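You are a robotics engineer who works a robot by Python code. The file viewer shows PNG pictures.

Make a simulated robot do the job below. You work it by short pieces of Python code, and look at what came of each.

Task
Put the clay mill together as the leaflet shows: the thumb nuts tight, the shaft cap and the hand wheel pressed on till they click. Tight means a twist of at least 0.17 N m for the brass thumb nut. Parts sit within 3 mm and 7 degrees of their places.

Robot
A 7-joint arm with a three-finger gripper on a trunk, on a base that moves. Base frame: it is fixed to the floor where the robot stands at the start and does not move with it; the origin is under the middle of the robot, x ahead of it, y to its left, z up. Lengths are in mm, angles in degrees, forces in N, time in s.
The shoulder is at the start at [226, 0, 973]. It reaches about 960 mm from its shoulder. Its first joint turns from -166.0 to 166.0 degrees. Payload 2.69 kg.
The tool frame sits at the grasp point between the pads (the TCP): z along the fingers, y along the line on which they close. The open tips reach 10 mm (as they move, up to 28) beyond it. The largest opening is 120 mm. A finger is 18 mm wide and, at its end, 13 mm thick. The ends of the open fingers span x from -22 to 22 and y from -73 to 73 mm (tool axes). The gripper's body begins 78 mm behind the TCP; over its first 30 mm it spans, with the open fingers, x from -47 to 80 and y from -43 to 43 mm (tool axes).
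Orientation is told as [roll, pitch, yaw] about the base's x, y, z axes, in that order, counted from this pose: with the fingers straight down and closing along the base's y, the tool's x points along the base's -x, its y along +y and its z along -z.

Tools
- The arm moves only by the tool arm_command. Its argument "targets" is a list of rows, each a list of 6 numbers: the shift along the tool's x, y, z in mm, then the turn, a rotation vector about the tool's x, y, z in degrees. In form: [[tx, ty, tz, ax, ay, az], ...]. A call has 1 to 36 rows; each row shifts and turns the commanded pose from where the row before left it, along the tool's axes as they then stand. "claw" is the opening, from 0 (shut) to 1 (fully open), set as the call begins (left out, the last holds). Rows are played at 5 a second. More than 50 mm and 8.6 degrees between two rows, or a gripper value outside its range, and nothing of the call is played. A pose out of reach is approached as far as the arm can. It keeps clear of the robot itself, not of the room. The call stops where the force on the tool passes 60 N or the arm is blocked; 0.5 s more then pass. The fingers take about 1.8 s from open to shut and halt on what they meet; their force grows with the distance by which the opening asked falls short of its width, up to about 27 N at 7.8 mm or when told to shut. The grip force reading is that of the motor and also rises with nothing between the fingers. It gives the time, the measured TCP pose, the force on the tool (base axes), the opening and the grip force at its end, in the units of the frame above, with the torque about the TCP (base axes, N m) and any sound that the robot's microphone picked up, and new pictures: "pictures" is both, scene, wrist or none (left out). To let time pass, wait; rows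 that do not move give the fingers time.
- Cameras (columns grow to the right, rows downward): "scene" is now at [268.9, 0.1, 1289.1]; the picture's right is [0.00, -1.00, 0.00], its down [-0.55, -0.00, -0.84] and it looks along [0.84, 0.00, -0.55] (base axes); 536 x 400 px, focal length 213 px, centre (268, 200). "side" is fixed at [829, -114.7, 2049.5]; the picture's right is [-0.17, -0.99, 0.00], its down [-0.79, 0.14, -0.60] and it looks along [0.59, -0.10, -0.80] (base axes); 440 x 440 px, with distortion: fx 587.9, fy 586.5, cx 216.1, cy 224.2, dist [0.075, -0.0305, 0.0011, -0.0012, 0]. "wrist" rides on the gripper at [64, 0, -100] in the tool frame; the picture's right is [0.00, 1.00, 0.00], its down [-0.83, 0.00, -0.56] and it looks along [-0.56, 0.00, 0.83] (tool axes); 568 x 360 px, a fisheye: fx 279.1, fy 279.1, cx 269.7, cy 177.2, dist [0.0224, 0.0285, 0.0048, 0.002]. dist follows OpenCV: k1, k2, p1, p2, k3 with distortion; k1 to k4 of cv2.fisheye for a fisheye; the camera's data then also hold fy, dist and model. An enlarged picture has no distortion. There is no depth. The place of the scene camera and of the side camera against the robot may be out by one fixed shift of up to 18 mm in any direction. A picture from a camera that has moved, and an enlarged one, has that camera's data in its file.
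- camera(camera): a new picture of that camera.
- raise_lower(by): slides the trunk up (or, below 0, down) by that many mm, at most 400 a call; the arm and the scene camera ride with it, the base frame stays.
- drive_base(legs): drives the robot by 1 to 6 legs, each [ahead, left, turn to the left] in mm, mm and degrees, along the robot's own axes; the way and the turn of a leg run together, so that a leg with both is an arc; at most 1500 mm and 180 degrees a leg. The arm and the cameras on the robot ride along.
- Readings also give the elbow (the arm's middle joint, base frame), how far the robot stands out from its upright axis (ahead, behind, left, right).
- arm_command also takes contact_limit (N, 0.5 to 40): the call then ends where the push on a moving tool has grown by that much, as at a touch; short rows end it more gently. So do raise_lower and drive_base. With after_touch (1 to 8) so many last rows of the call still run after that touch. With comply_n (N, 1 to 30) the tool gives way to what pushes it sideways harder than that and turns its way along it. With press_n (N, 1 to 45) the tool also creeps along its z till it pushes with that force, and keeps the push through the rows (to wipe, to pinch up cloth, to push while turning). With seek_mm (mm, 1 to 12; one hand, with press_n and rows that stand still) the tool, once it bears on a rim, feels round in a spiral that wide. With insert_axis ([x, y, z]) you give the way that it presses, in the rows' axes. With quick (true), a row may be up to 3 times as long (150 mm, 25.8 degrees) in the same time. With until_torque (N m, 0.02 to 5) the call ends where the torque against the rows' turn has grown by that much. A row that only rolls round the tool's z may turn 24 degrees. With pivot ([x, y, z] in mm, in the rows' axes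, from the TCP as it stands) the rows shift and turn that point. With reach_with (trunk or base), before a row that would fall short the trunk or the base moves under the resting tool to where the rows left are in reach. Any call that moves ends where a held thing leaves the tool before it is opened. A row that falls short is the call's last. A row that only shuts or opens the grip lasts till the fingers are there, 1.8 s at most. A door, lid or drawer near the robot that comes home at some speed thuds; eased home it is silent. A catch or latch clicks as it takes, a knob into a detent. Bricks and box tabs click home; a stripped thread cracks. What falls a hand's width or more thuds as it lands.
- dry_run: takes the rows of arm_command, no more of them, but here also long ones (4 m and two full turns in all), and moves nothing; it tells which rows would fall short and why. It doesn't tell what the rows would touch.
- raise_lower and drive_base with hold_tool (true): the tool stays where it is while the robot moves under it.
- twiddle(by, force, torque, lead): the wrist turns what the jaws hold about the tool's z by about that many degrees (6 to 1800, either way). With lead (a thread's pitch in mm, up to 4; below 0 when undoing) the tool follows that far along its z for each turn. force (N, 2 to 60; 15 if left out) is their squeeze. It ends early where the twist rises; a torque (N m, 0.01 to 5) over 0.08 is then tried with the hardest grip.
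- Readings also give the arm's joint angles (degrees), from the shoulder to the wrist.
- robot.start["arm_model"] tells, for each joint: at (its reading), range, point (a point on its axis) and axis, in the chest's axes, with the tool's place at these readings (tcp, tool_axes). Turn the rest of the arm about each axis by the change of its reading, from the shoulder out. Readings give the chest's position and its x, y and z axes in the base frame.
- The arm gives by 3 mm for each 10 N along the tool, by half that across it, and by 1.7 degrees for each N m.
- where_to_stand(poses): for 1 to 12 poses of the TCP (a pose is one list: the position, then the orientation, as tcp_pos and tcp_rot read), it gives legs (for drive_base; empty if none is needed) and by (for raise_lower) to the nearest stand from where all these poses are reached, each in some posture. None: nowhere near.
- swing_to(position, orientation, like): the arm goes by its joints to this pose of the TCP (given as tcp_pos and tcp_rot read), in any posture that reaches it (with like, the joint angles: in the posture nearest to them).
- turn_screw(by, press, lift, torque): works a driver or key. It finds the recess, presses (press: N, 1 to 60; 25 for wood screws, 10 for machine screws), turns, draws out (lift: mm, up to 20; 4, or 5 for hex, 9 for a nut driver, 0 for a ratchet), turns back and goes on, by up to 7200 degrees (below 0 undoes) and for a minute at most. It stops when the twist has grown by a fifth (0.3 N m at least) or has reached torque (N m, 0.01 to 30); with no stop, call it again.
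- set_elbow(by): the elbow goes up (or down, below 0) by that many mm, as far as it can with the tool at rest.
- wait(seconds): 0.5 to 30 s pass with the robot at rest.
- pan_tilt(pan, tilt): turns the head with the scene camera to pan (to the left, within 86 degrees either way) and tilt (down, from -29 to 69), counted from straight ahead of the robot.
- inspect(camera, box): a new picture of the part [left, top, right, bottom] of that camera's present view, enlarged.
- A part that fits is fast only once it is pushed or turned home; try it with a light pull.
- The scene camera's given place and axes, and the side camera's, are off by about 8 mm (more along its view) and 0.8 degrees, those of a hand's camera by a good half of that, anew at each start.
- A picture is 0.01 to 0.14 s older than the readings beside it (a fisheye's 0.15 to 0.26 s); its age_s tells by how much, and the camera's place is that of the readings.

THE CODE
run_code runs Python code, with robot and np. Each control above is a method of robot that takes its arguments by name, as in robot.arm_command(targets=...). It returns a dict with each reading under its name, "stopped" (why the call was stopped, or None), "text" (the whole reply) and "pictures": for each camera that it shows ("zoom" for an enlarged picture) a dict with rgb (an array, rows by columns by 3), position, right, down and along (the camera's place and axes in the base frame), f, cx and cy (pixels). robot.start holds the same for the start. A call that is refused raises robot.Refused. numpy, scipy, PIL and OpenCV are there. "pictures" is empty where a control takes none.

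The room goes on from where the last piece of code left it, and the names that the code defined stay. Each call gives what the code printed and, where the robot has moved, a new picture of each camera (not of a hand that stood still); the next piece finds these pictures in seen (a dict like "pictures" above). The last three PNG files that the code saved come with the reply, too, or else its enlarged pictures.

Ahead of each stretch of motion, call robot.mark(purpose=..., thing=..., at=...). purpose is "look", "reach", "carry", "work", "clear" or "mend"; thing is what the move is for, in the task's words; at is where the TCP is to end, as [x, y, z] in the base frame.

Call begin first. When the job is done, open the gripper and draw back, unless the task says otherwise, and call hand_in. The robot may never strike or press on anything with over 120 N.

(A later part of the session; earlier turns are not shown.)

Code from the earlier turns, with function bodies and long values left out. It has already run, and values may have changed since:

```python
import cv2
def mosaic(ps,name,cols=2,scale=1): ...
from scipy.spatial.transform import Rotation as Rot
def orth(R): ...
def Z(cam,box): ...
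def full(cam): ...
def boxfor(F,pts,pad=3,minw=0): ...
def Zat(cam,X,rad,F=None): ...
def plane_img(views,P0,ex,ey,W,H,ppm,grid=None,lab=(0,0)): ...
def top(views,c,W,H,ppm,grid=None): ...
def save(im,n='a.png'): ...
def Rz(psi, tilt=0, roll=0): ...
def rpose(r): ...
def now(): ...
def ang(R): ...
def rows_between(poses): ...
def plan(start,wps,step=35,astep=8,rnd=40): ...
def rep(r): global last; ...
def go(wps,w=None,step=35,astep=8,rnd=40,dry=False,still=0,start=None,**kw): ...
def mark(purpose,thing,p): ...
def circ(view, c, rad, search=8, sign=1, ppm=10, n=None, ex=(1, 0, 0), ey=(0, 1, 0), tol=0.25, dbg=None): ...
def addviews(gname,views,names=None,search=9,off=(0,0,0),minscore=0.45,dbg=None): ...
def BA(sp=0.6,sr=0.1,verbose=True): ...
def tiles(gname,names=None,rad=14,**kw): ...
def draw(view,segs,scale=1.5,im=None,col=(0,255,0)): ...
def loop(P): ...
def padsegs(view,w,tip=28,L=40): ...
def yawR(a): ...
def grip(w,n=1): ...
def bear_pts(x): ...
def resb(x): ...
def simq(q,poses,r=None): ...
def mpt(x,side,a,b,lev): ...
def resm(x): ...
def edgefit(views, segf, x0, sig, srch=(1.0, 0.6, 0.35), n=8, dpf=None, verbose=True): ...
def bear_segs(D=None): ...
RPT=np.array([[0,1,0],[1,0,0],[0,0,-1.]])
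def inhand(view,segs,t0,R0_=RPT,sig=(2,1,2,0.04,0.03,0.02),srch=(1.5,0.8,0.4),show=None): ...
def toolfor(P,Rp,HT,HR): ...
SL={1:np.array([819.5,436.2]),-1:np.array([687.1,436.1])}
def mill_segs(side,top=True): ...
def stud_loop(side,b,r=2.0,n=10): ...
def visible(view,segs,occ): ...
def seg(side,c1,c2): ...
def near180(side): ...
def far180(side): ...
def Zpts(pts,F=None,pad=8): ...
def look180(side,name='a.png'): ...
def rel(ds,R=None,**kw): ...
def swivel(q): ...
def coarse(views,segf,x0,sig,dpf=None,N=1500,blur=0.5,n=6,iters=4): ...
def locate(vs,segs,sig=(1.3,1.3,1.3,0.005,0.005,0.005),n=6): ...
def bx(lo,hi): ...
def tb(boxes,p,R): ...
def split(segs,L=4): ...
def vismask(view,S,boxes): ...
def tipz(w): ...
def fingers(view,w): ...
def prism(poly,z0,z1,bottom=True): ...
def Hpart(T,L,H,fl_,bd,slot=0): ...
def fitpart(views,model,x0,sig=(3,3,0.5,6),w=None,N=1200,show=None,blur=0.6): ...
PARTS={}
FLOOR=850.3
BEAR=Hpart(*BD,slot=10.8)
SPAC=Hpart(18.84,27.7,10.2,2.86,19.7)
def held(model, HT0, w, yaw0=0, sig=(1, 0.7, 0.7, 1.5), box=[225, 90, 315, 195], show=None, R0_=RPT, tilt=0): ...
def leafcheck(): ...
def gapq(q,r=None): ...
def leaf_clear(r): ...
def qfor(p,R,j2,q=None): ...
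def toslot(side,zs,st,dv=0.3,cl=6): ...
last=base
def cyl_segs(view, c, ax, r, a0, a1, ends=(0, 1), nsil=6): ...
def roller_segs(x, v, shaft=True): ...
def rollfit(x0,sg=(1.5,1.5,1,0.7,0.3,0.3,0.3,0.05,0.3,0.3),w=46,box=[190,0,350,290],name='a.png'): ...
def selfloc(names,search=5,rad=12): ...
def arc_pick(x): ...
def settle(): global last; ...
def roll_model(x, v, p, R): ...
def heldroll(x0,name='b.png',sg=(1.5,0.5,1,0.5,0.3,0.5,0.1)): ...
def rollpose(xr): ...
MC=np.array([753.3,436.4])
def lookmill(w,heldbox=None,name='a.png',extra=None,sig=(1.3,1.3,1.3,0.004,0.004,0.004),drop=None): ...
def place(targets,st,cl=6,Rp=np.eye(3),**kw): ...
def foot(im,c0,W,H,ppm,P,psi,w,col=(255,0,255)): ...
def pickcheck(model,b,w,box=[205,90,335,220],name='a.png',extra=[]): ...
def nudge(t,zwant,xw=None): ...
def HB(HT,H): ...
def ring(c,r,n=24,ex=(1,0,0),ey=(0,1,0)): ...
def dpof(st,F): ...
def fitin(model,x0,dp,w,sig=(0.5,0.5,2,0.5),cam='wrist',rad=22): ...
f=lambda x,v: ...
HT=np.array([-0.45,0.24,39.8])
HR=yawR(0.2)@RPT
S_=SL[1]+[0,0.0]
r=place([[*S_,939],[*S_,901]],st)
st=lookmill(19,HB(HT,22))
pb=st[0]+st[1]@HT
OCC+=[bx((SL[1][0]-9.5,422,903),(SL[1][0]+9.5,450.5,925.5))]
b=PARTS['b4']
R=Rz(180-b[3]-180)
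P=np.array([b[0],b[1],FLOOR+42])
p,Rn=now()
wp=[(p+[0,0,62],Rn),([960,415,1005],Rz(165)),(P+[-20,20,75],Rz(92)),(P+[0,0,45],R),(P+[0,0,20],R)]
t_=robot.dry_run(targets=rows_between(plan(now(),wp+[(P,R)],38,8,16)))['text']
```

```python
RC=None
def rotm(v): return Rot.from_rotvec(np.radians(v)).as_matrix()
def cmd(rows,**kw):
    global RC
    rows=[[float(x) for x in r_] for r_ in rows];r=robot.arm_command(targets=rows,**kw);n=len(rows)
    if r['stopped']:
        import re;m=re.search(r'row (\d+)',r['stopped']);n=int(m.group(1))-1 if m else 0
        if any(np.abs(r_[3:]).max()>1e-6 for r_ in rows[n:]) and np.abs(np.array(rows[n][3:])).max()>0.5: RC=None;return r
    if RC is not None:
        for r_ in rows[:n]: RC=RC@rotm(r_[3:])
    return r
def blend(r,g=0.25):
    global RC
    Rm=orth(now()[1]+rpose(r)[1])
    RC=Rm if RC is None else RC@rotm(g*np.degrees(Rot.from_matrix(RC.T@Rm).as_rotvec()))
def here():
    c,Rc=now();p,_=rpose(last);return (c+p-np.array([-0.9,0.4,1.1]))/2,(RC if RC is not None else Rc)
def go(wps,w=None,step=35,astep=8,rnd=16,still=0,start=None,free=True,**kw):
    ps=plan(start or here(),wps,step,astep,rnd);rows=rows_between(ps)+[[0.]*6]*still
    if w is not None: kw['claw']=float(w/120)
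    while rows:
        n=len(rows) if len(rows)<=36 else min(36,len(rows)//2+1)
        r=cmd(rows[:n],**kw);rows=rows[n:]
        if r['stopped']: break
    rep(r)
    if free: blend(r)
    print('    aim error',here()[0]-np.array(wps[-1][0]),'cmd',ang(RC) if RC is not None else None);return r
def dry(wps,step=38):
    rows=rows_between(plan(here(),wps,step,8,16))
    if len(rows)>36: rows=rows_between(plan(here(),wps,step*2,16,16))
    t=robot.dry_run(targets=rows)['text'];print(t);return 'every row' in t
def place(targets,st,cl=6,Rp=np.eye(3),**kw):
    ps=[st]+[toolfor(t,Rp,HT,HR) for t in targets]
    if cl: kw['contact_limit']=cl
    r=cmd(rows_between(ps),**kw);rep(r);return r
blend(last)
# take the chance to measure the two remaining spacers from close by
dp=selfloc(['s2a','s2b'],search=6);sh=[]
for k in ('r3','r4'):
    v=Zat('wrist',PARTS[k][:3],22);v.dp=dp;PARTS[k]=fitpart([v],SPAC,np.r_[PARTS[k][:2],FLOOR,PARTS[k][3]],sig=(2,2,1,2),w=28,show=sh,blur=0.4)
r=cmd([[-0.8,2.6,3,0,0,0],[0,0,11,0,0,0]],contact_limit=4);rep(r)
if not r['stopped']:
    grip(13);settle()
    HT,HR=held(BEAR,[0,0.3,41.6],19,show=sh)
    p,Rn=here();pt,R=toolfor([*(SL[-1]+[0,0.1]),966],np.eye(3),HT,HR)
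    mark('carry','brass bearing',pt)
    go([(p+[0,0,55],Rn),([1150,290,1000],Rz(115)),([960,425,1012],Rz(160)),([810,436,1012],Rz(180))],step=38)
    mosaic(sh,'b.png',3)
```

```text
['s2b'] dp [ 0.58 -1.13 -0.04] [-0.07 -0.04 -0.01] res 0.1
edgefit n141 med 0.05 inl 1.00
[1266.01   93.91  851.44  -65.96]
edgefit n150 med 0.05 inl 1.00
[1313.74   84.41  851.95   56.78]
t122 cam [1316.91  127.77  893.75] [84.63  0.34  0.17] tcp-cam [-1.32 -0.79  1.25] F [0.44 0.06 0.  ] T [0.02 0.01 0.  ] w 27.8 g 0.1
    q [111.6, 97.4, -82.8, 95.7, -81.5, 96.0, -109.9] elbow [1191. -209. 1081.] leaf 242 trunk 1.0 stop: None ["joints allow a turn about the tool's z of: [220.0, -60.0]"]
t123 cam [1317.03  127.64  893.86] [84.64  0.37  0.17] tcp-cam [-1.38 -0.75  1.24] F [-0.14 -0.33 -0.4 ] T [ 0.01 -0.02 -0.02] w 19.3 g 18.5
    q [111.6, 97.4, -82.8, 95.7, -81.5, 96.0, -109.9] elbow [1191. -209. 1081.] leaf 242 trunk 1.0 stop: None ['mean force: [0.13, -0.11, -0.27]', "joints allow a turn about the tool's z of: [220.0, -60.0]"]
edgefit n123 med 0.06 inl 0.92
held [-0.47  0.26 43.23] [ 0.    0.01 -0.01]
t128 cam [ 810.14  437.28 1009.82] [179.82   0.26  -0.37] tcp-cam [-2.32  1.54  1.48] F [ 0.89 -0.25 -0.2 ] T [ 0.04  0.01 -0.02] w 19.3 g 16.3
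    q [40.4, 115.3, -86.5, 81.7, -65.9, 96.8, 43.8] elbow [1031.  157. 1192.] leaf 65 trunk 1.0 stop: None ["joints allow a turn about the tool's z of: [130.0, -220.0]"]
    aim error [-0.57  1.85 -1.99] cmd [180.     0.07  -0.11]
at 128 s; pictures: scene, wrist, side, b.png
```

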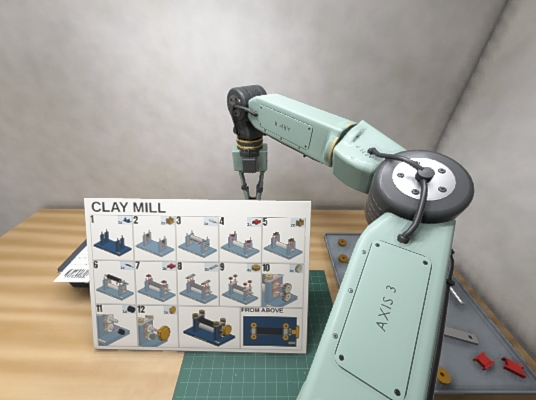

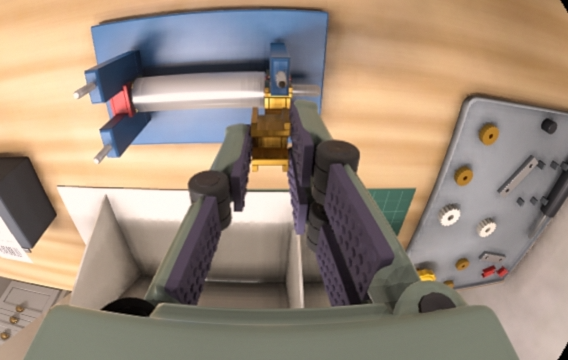

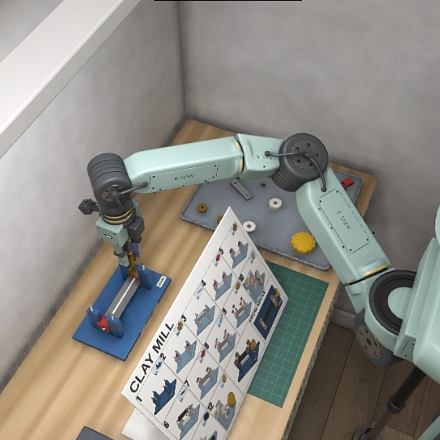

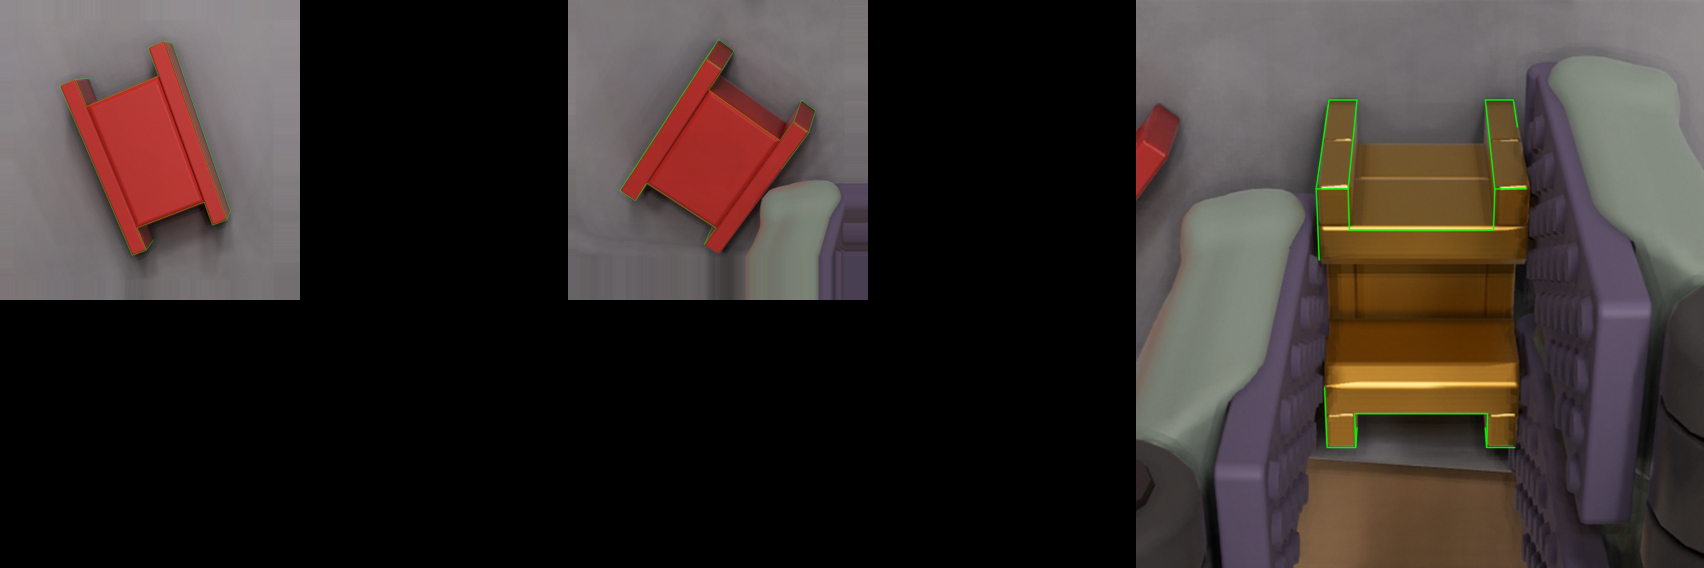

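```python
pt,R=toolfor([*(SL[-1]+[0,0.1]),948],np.eye(3),HT,HR)
go([(pt+[0,0,21],R),(pt,R)],step=32,rnd=10)
r=robot.set_elbow(by=58);rep(r);settle();sh=[]
HT2,HR=held(BEAR,HT,19,show=sh);HT=(HT+HT2)/2;st=lookmill(19,HB(HT,22));print('bearing',st[0]+st[1]@HT,ang(st[1]))
```

```text
t129 cam [686.99 433.23 992.1 ] [179.89   0.09  -0.08] tcp-cam [-0.63 -0.2   1.6 ] F [ 0.28 -0.06 -1.3 ] T [ 0.01 -0.02  0.  ] w 19.3 g 16.3
    q [25.8, 114.7, -90.0, 78.6, -66.0, 94.7, 54.2] elbow [ 955.  198. 1187.] leaf 25 trunk 1.0 stop: None ["joints allow a turn about the tool's z of: [120.0, -230.0]"]
    aim error [ 0.29 -3.74  1.12] cmd [180.     0.04  -0.03]
t130 cam [686.93 433.22 992.02] [179.82   0.07  -0.08] tcp-cam [-0.65 -0.25  1.58] F [ 0.67 -0.28 -0.1 ] T [-0.02 -0.02  0.02] w 19.3 g 16.0
    q [24.8, 123.5, -101.3, 78.6, -55.2, 87.1, 49.8] elbow [ 942.  175. 1226.] leaf 66 trunk 1.0 stop: None []
edgefit n125 med 0.06 inl 0.96
held [-0.57  0.28 43.48] [ 0.01 -0.    0.  ]
edgefit n309 med 0.07 inl 0.84
dp [-1.13  0.65 -0.4 ] [ 0.08 -0.04 -0.1 ]
bearing [686.44 433.79 948.36] [179.97   0.17  -0.12]
at 131 s; pictures: scene, wrist, side, a.png
```

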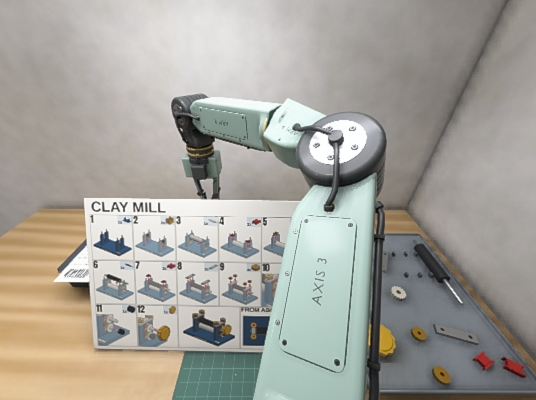

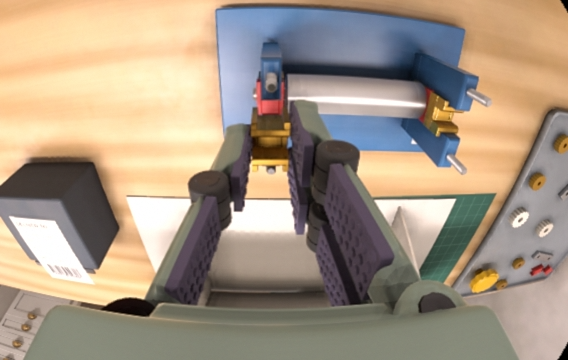

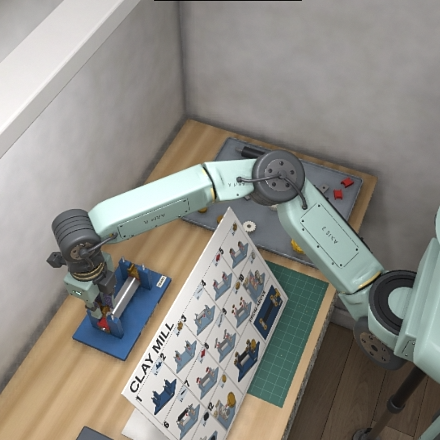

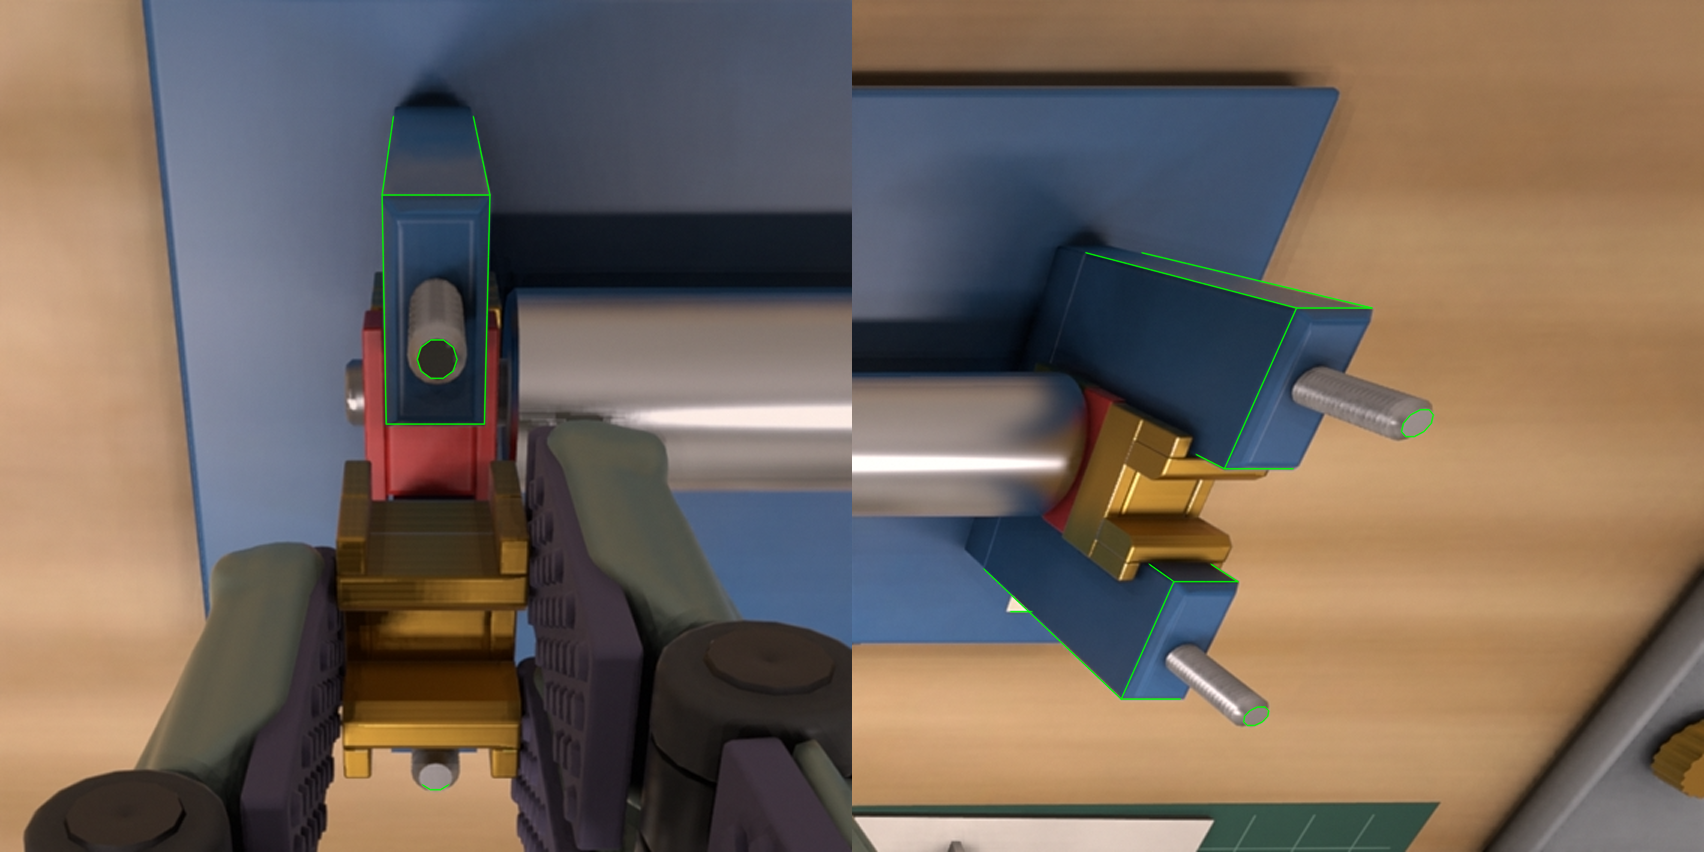

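```python
S_=SL[-1]+[0,0.1]
r=place([[*S_,942],[*S_,902]],st);settle()
st=lookmill(19,HB(HT,22));pb=st[0]+st[1]@HT;print('bearing',pb,ang(st[1]))
```

```text
t133 cam [686.13 435.78 946.37] [179.86  -0.32  -0.27] tcp-cam [-0.82  1.    1.53] F [ 2.64  0.55 -1.1 ] T [ 0.02 -0.08  0.01] w 19.3 g 15.7
    q [25.7, 114.2, -95.9, 81.1, -65.1, 88.7, 54.0] elbow [ 956.  198. 1178.] leaf 17 trunk 1.0 stop: None ["joints allow a turn about the tool's z of: [120.0, -230.0]"]
edgefit n352 med 0.08 inl 0.82
dp [ 0.15  1.35 -0.36] [-0.05 -0.03 -0.12]
bearing [686.7  436.22 902.69] [179.94  -0.36  -0.32]
at 133 s; pictures: scene, wrist, side, a.png
```

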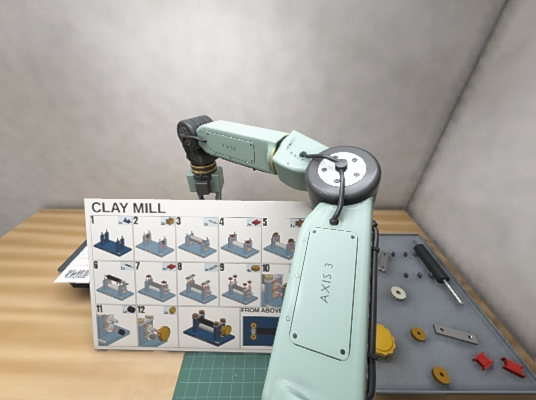

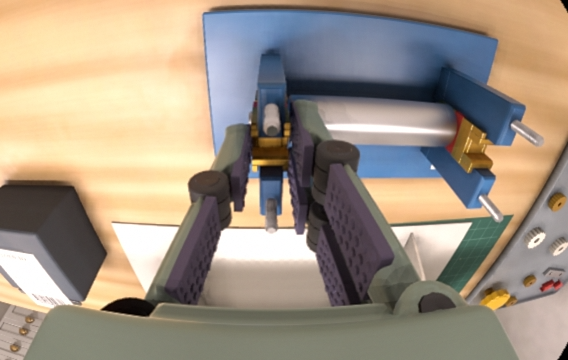

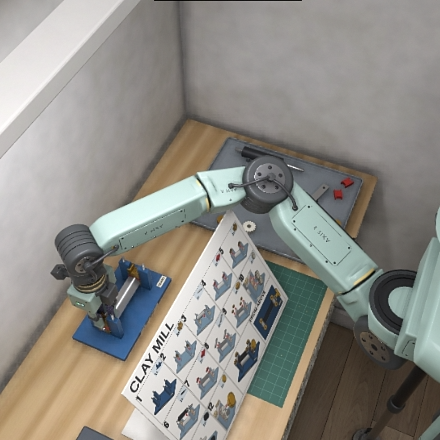

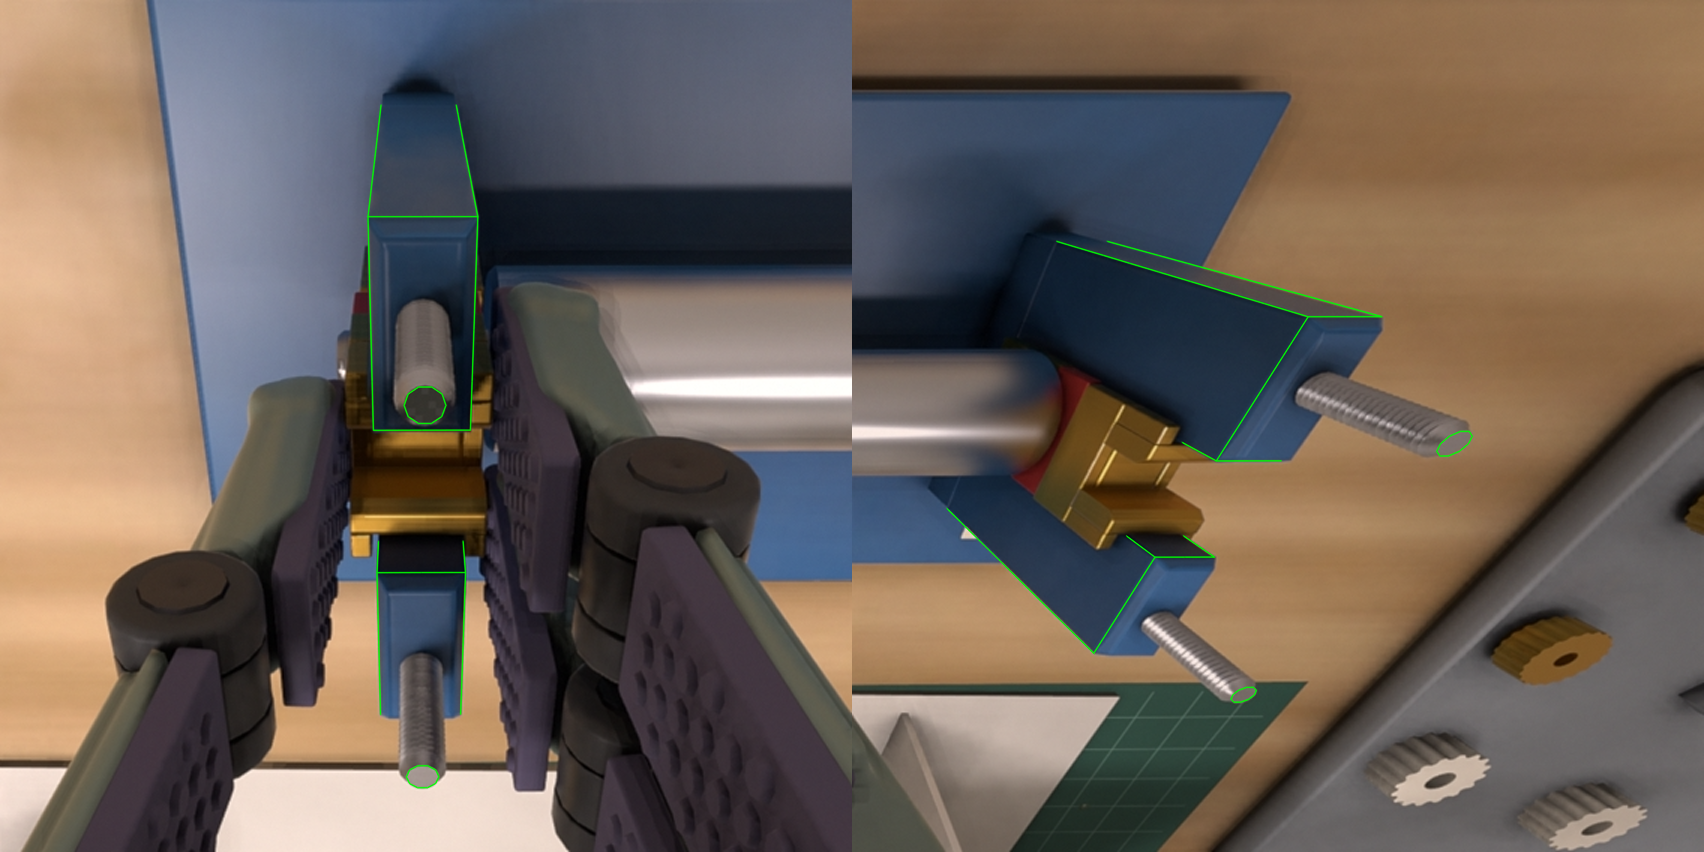

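```python
OCC+=[bx((SL[-1][0]-9.5,422,903),(SL[-1][0]+9.5,450.5,925.5))]
mark('clear','brass bearing',[687,436,1005])
grip(39)
b=PARTS['black'];P=np.array([b[0]-0.5,b[1]-2,865.3+22.5]);R=Rz(180)
p,Rn=here()
mark('reach','black roller',P)
go([(p+[0,0,60],Rn),([900,432,1010],Rn),(P+[0,0,65],R),(P+[0,0,25],R)],step=38);settle()
xr=heldroll([2,0,47.5,0,0,55.1,14.9],sg=(2,2,2.5,0.7,0.2,0.15,0.05));leafcheck()
save(cv2.resize(Zat('side',[753,436,905],90).rgb,None,fx=2,fy=2),'a.png')
```

```text
t134 cam [686.51 436.5  947.28] [179.86  -0.34   0.27] tcp-cam [-1.5   0.19  0.72] F [-0.28 -0.3  -0.1 ] T [-0.02  0.02  0.  ] w 39.1 g 0.1
    q [26.0, 114.1, -95.7, 81.3, -65.0, 88.3, 53.9] elbow [ 960.  199. 1180.] leaf 18 trunk 1.0 stop: None ['mean force: [0.56, -0.07, -0.05]', "joints allow a turn about the tool's z of: [120.0, -230.0]"]
t139 cam [1302.89  314.77  911.6 ] [179.79  -0.18   0.02] tcp-cam [-2.7   0.06  0.7 ] F [0.19 0.61 0.9 ] T [-0.02 -0.    0.01] w 39.1 g 0.1
    q [81.6, 101.2, -88.0, 68.3, -80.4, 96.1, -12.4] elbow [1190.  -27. 1103.] leaf 217 trunk 1.0 stop: None ["joints allow a turn about the tool's z of: [180.0, -160.0]"]
    aim error [ 2.69 -0.64 -1.4 ] cmd [179.98  -0.05   0.  ]
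edgefit n164 med 0.04 inl 0.92
roller in hand [ 4.03 -3.99 44.93 -0.13  0.24 55.33 14.9 ]
leaflet shift px [-0. -0.]
at 139 s; pictures: scene, wrist, side, b.png, a.png
```

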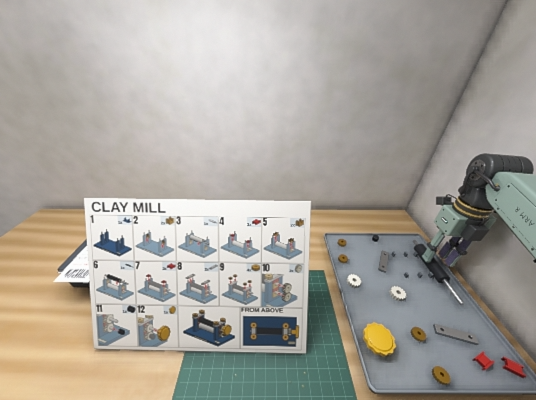

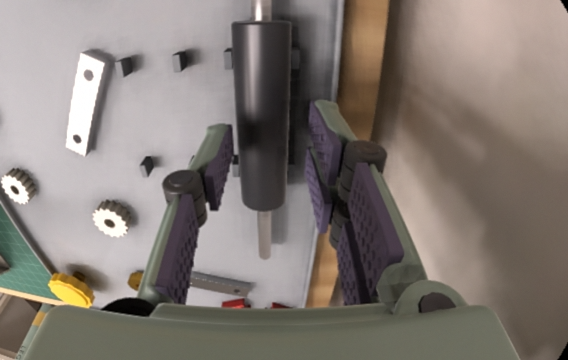

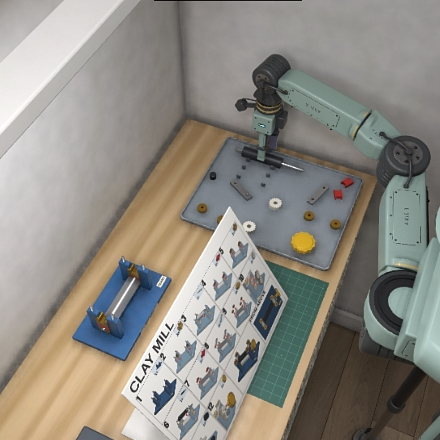

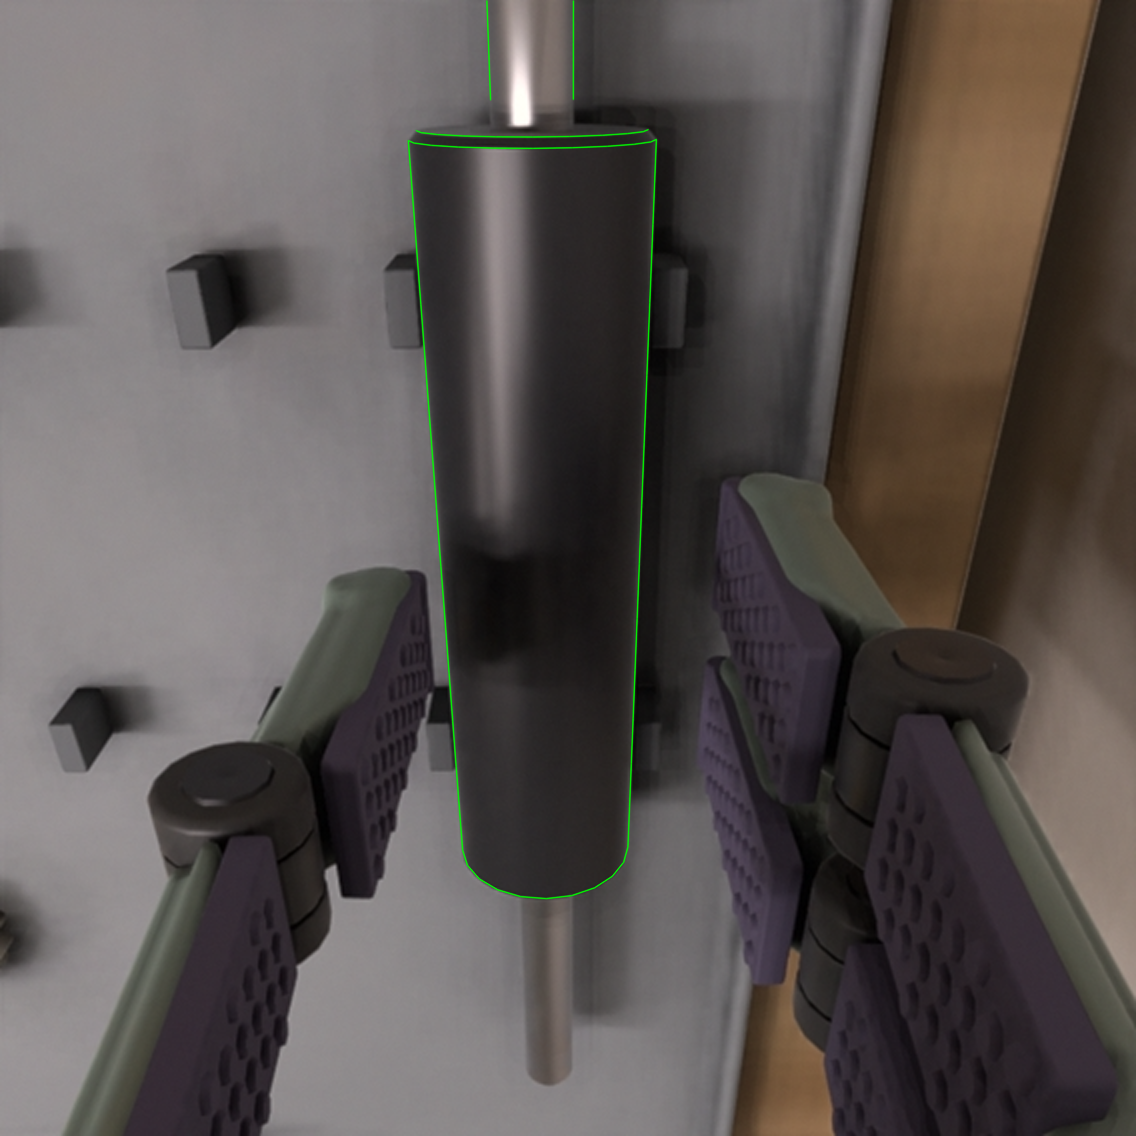

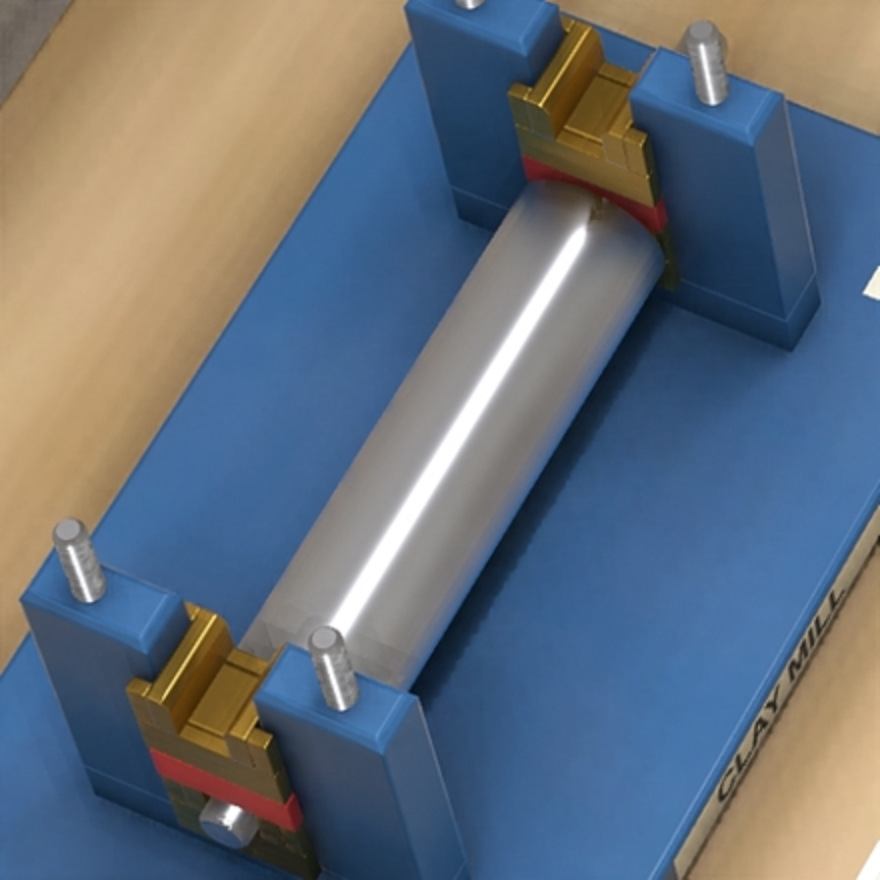

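```python
r=cmd([[1,-4.2,3,0,0,0],[0,0,20.5,0,0,0]],contact_limit=4);rep(r)
if not r['stopped']:
    grip(0,2);xr=heldroll([3,0.3,21.4,0,0,55.1,14.9],sg=(1.5,0.5,1,0.5,0.2,0.15,0.05))
    HT,HR=rollpose(xr);pt,R=toolfor([*MC,962],np.eye(3),HT,HR);p,Rn=here()
    mark('carry','black roller',pt)
    go([(p+[0,0,55],Rn),([1080,415,1000],Rz(115)),([900,436,1007],R),(pt+[0,0,24],R),(pt,R)],step=36,astep=7.5,rnd=12)
    r=robot.set_elbow(by=68);rep(r);settle()
    xr=heldroll(xr,sg=(1.5,0.5,1,0.5,0.2,0.15,0.05));HT,HR=rollpose(xr)
    RB=[bx((xr[0]-55,-13,xr[2]-11),(xr[0]+55,13,xr[2]+11)),bx((-118,-5.5,xr[2]-5),(90,5.5,xr[2]+5))]
    st=lookmill(30,RB);print('roller',st[0]+st[1]@HT,ang(st[1]))
```

```text
t141 cam [1297.67  316.09  888.29] [179.81  -0.25  -0.1 ] tcp-cam [-0.83  0.71  2.51] F [-0.64  0.06 -0.3 ] T [-0.02 -0.02 -0.03] w 39.1 g 0.0
    q [82.1, 99.5, -89.1, 70.3, -81.5, 94.2, -11.2] elbow [1192.  -28. 1092.] leaf 216 trunk 1.0 stop: None ["joints allow a turn about the tool's z of: [180.0, -160.0]"]
t142 cam [1297.64  316.05  888.48] [179.77  -0.25  -0.11] tcp-cam [-0.89  0.7   2.42] F [-0.8  -0.06  0.4 ] T [ 0.01 -0.01  0.01] w 29.5 g 27.2
    q [82.1, 99.5, -89.1, 70.3, -81.5, 94.2, -11.2] elbow [1192.  -28. 1092.] leaf 216 trunk 1.0 stop: None ['mean force: [-0.27, -0.1, 0.26]', "joints allow a turn about the tool's z of: [180.0, -160.0]"]
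edgefit n130 med 0.06 inl 0.87
roller in hand [ 3.51  0.31 21.79  0.    0.32 55.73 14.84]
t146 cam [756.97 435.5  983.64] [89.98 -0.14 -0.13] tcp-cam [-0.38  1.76  0.46] F [ 0.31  0.08 -3.2 ] T [ 0.01  0.02 -0.04] w 29.5 g 26.8
    q [34.4, 107.9, -82.3, 82.7, -73.0, 99.7, -38.6] elbow [1009.  187. 1147.] leaf 17 trunk 1.0 stop: None ["joints allow a turn about the tool's z of: [210.0, -130.0]"]
    aim error [ 0.42  0.09 -0.47] cmd [90.04 -0.03 -0.03]
t147 cam [756.56 435.78 983.78] [89.96 -0.15 -0.07] tcp-cam [-0.36  1.71  0.52] F [-0.28  0.06 -2.8 ] T [-0.02 -0.04  0.  ] w 29.5 g 27.0
    q [34.7, 119.2, -95.3, 82.9, -60.4, 89.0, -43.1] elbow [ 999.  170. 1206.] leaf 62 trunk 1.0 stop: None []
edgefit n132 med 0.06 inl 0.80
roller in hand [ 3.39  0.36 22.02  0.09  0.31 55.82 14.85]
edgefit n177 med 0.06 inl 0.89
dp [-0.6   0.62 -1.6 ] [-0.18 -0.07 -0.13]
roller [752.77 436.1  960.55] [90.09 -0.3  -0.16]
at 148 s; pictures: scene, wrist, side, b.png, a.png
```

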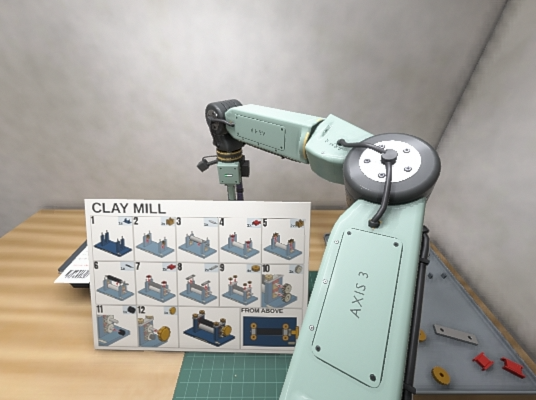

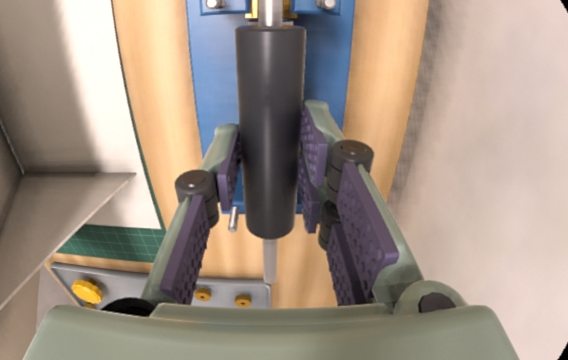

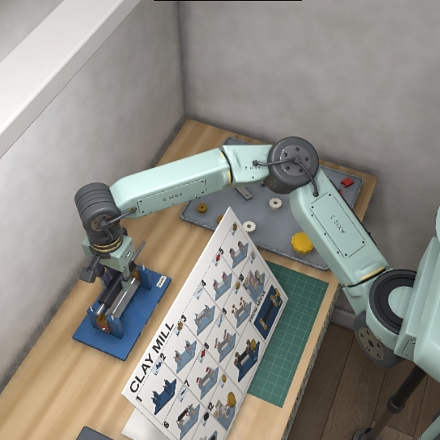

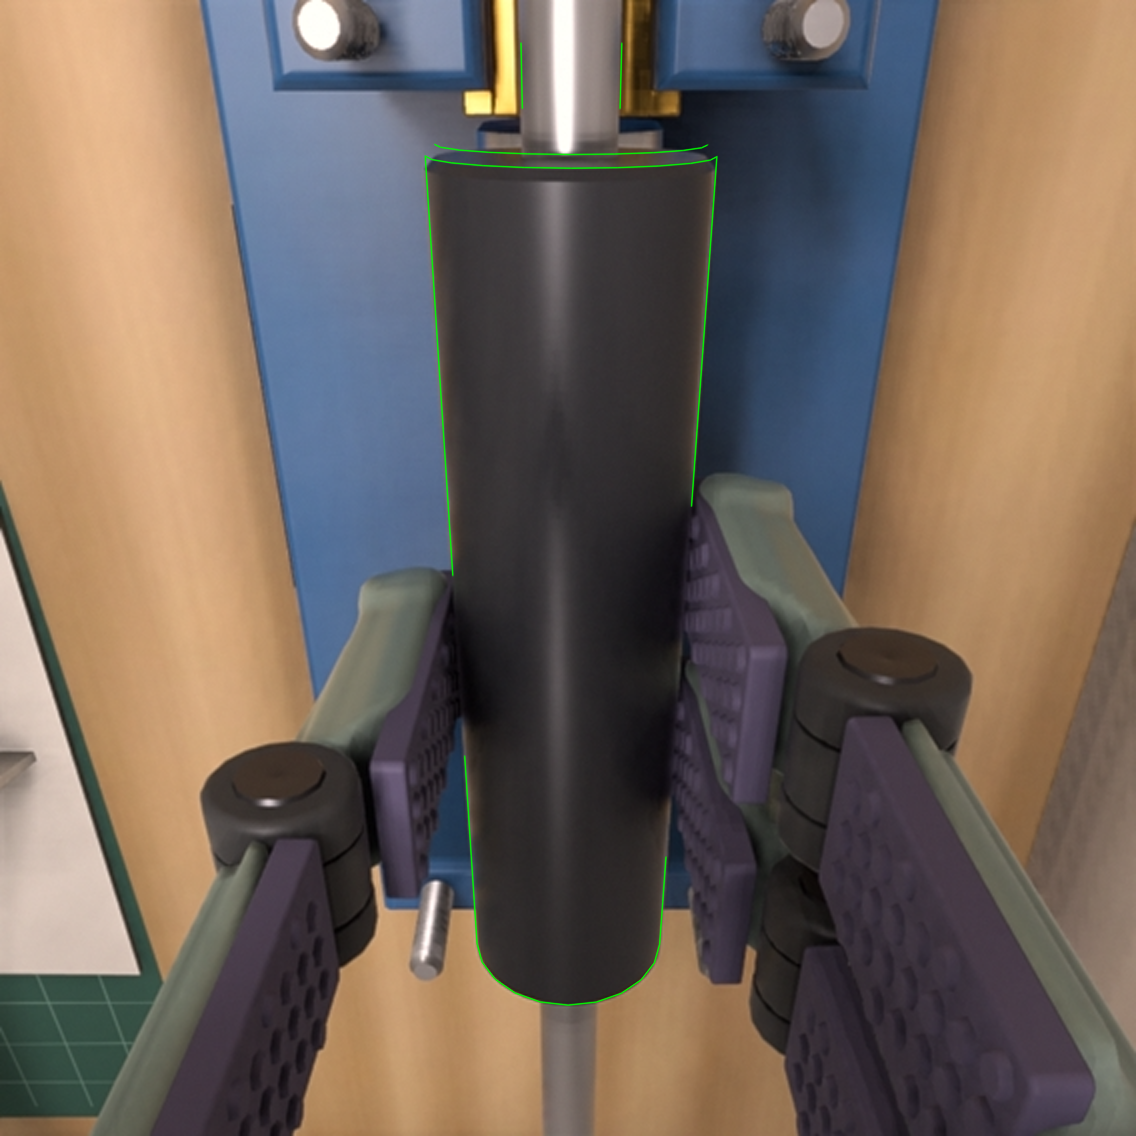

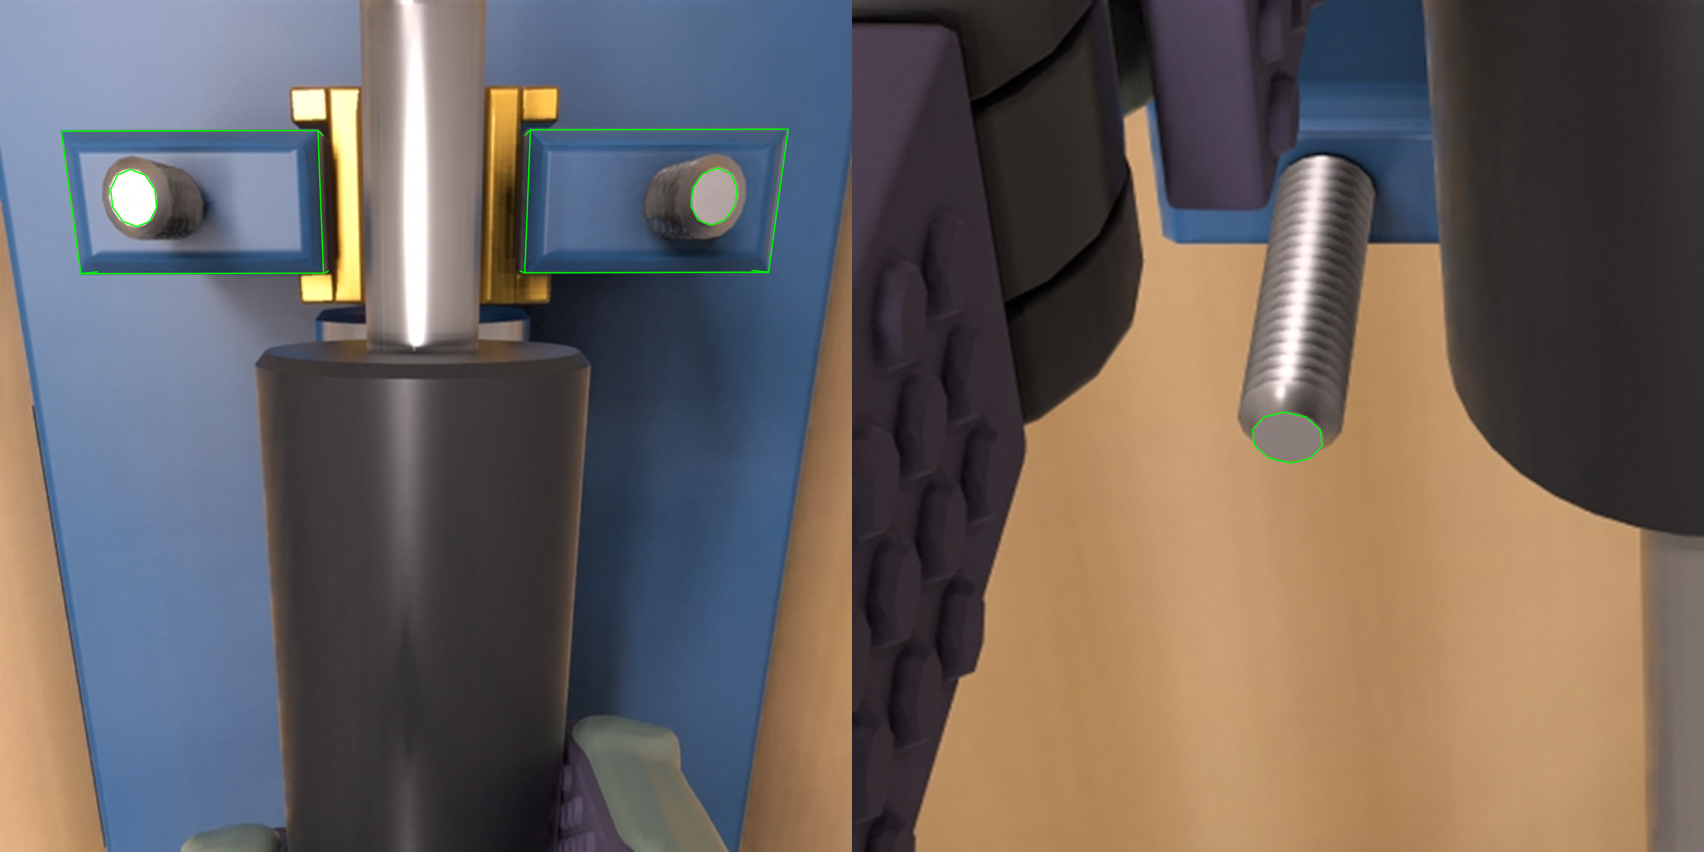

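```python
HT=np.array([3.05,0.33,21.7])
r=place([[752.9,436.3,950],[752.9,436.3,915.5]],st);settle()
st=lookmill(30,RB);print('roller',st[0]+st[1]@HT,ang(st[1]))
```

```text
t150 cam [756.61 435.43 942.55] [89.64  0.23 -0.13] tcp-cam [-1.96  0.77  0.65] F [-0.44 -0.42 -1.5 ] T [-0.01  0.01  0.  ] w 29.5 g 26.7
    q [35.6, 111.8, -91.7, 86.2, -68.5, 89.7, -39.6] elbow [1011.  180. 1168.] leaf 21 trunk 1.0 stop: stopped in row 2: the force on the tool changed by as much as was asked; the commanded pose now lies on the row's line, as far along as the tool got ["joints allow a turn about the tool's z of: [210.0, -130.0]", "stopped in row 2: the force on the tool changed by as much as was asked; the commanded pose now lies on the row's line, as far along as the tool got"]
edgefit n165 med 0.07 inl 0.87
dp [-0.55  0.   -0.73] [-0.04  0.22 -0.13]
roller [752.67 435.65 919.88] [89.76  0.18  0.09]
at 151 s; pictures: scene, wrist, side, a.png
```

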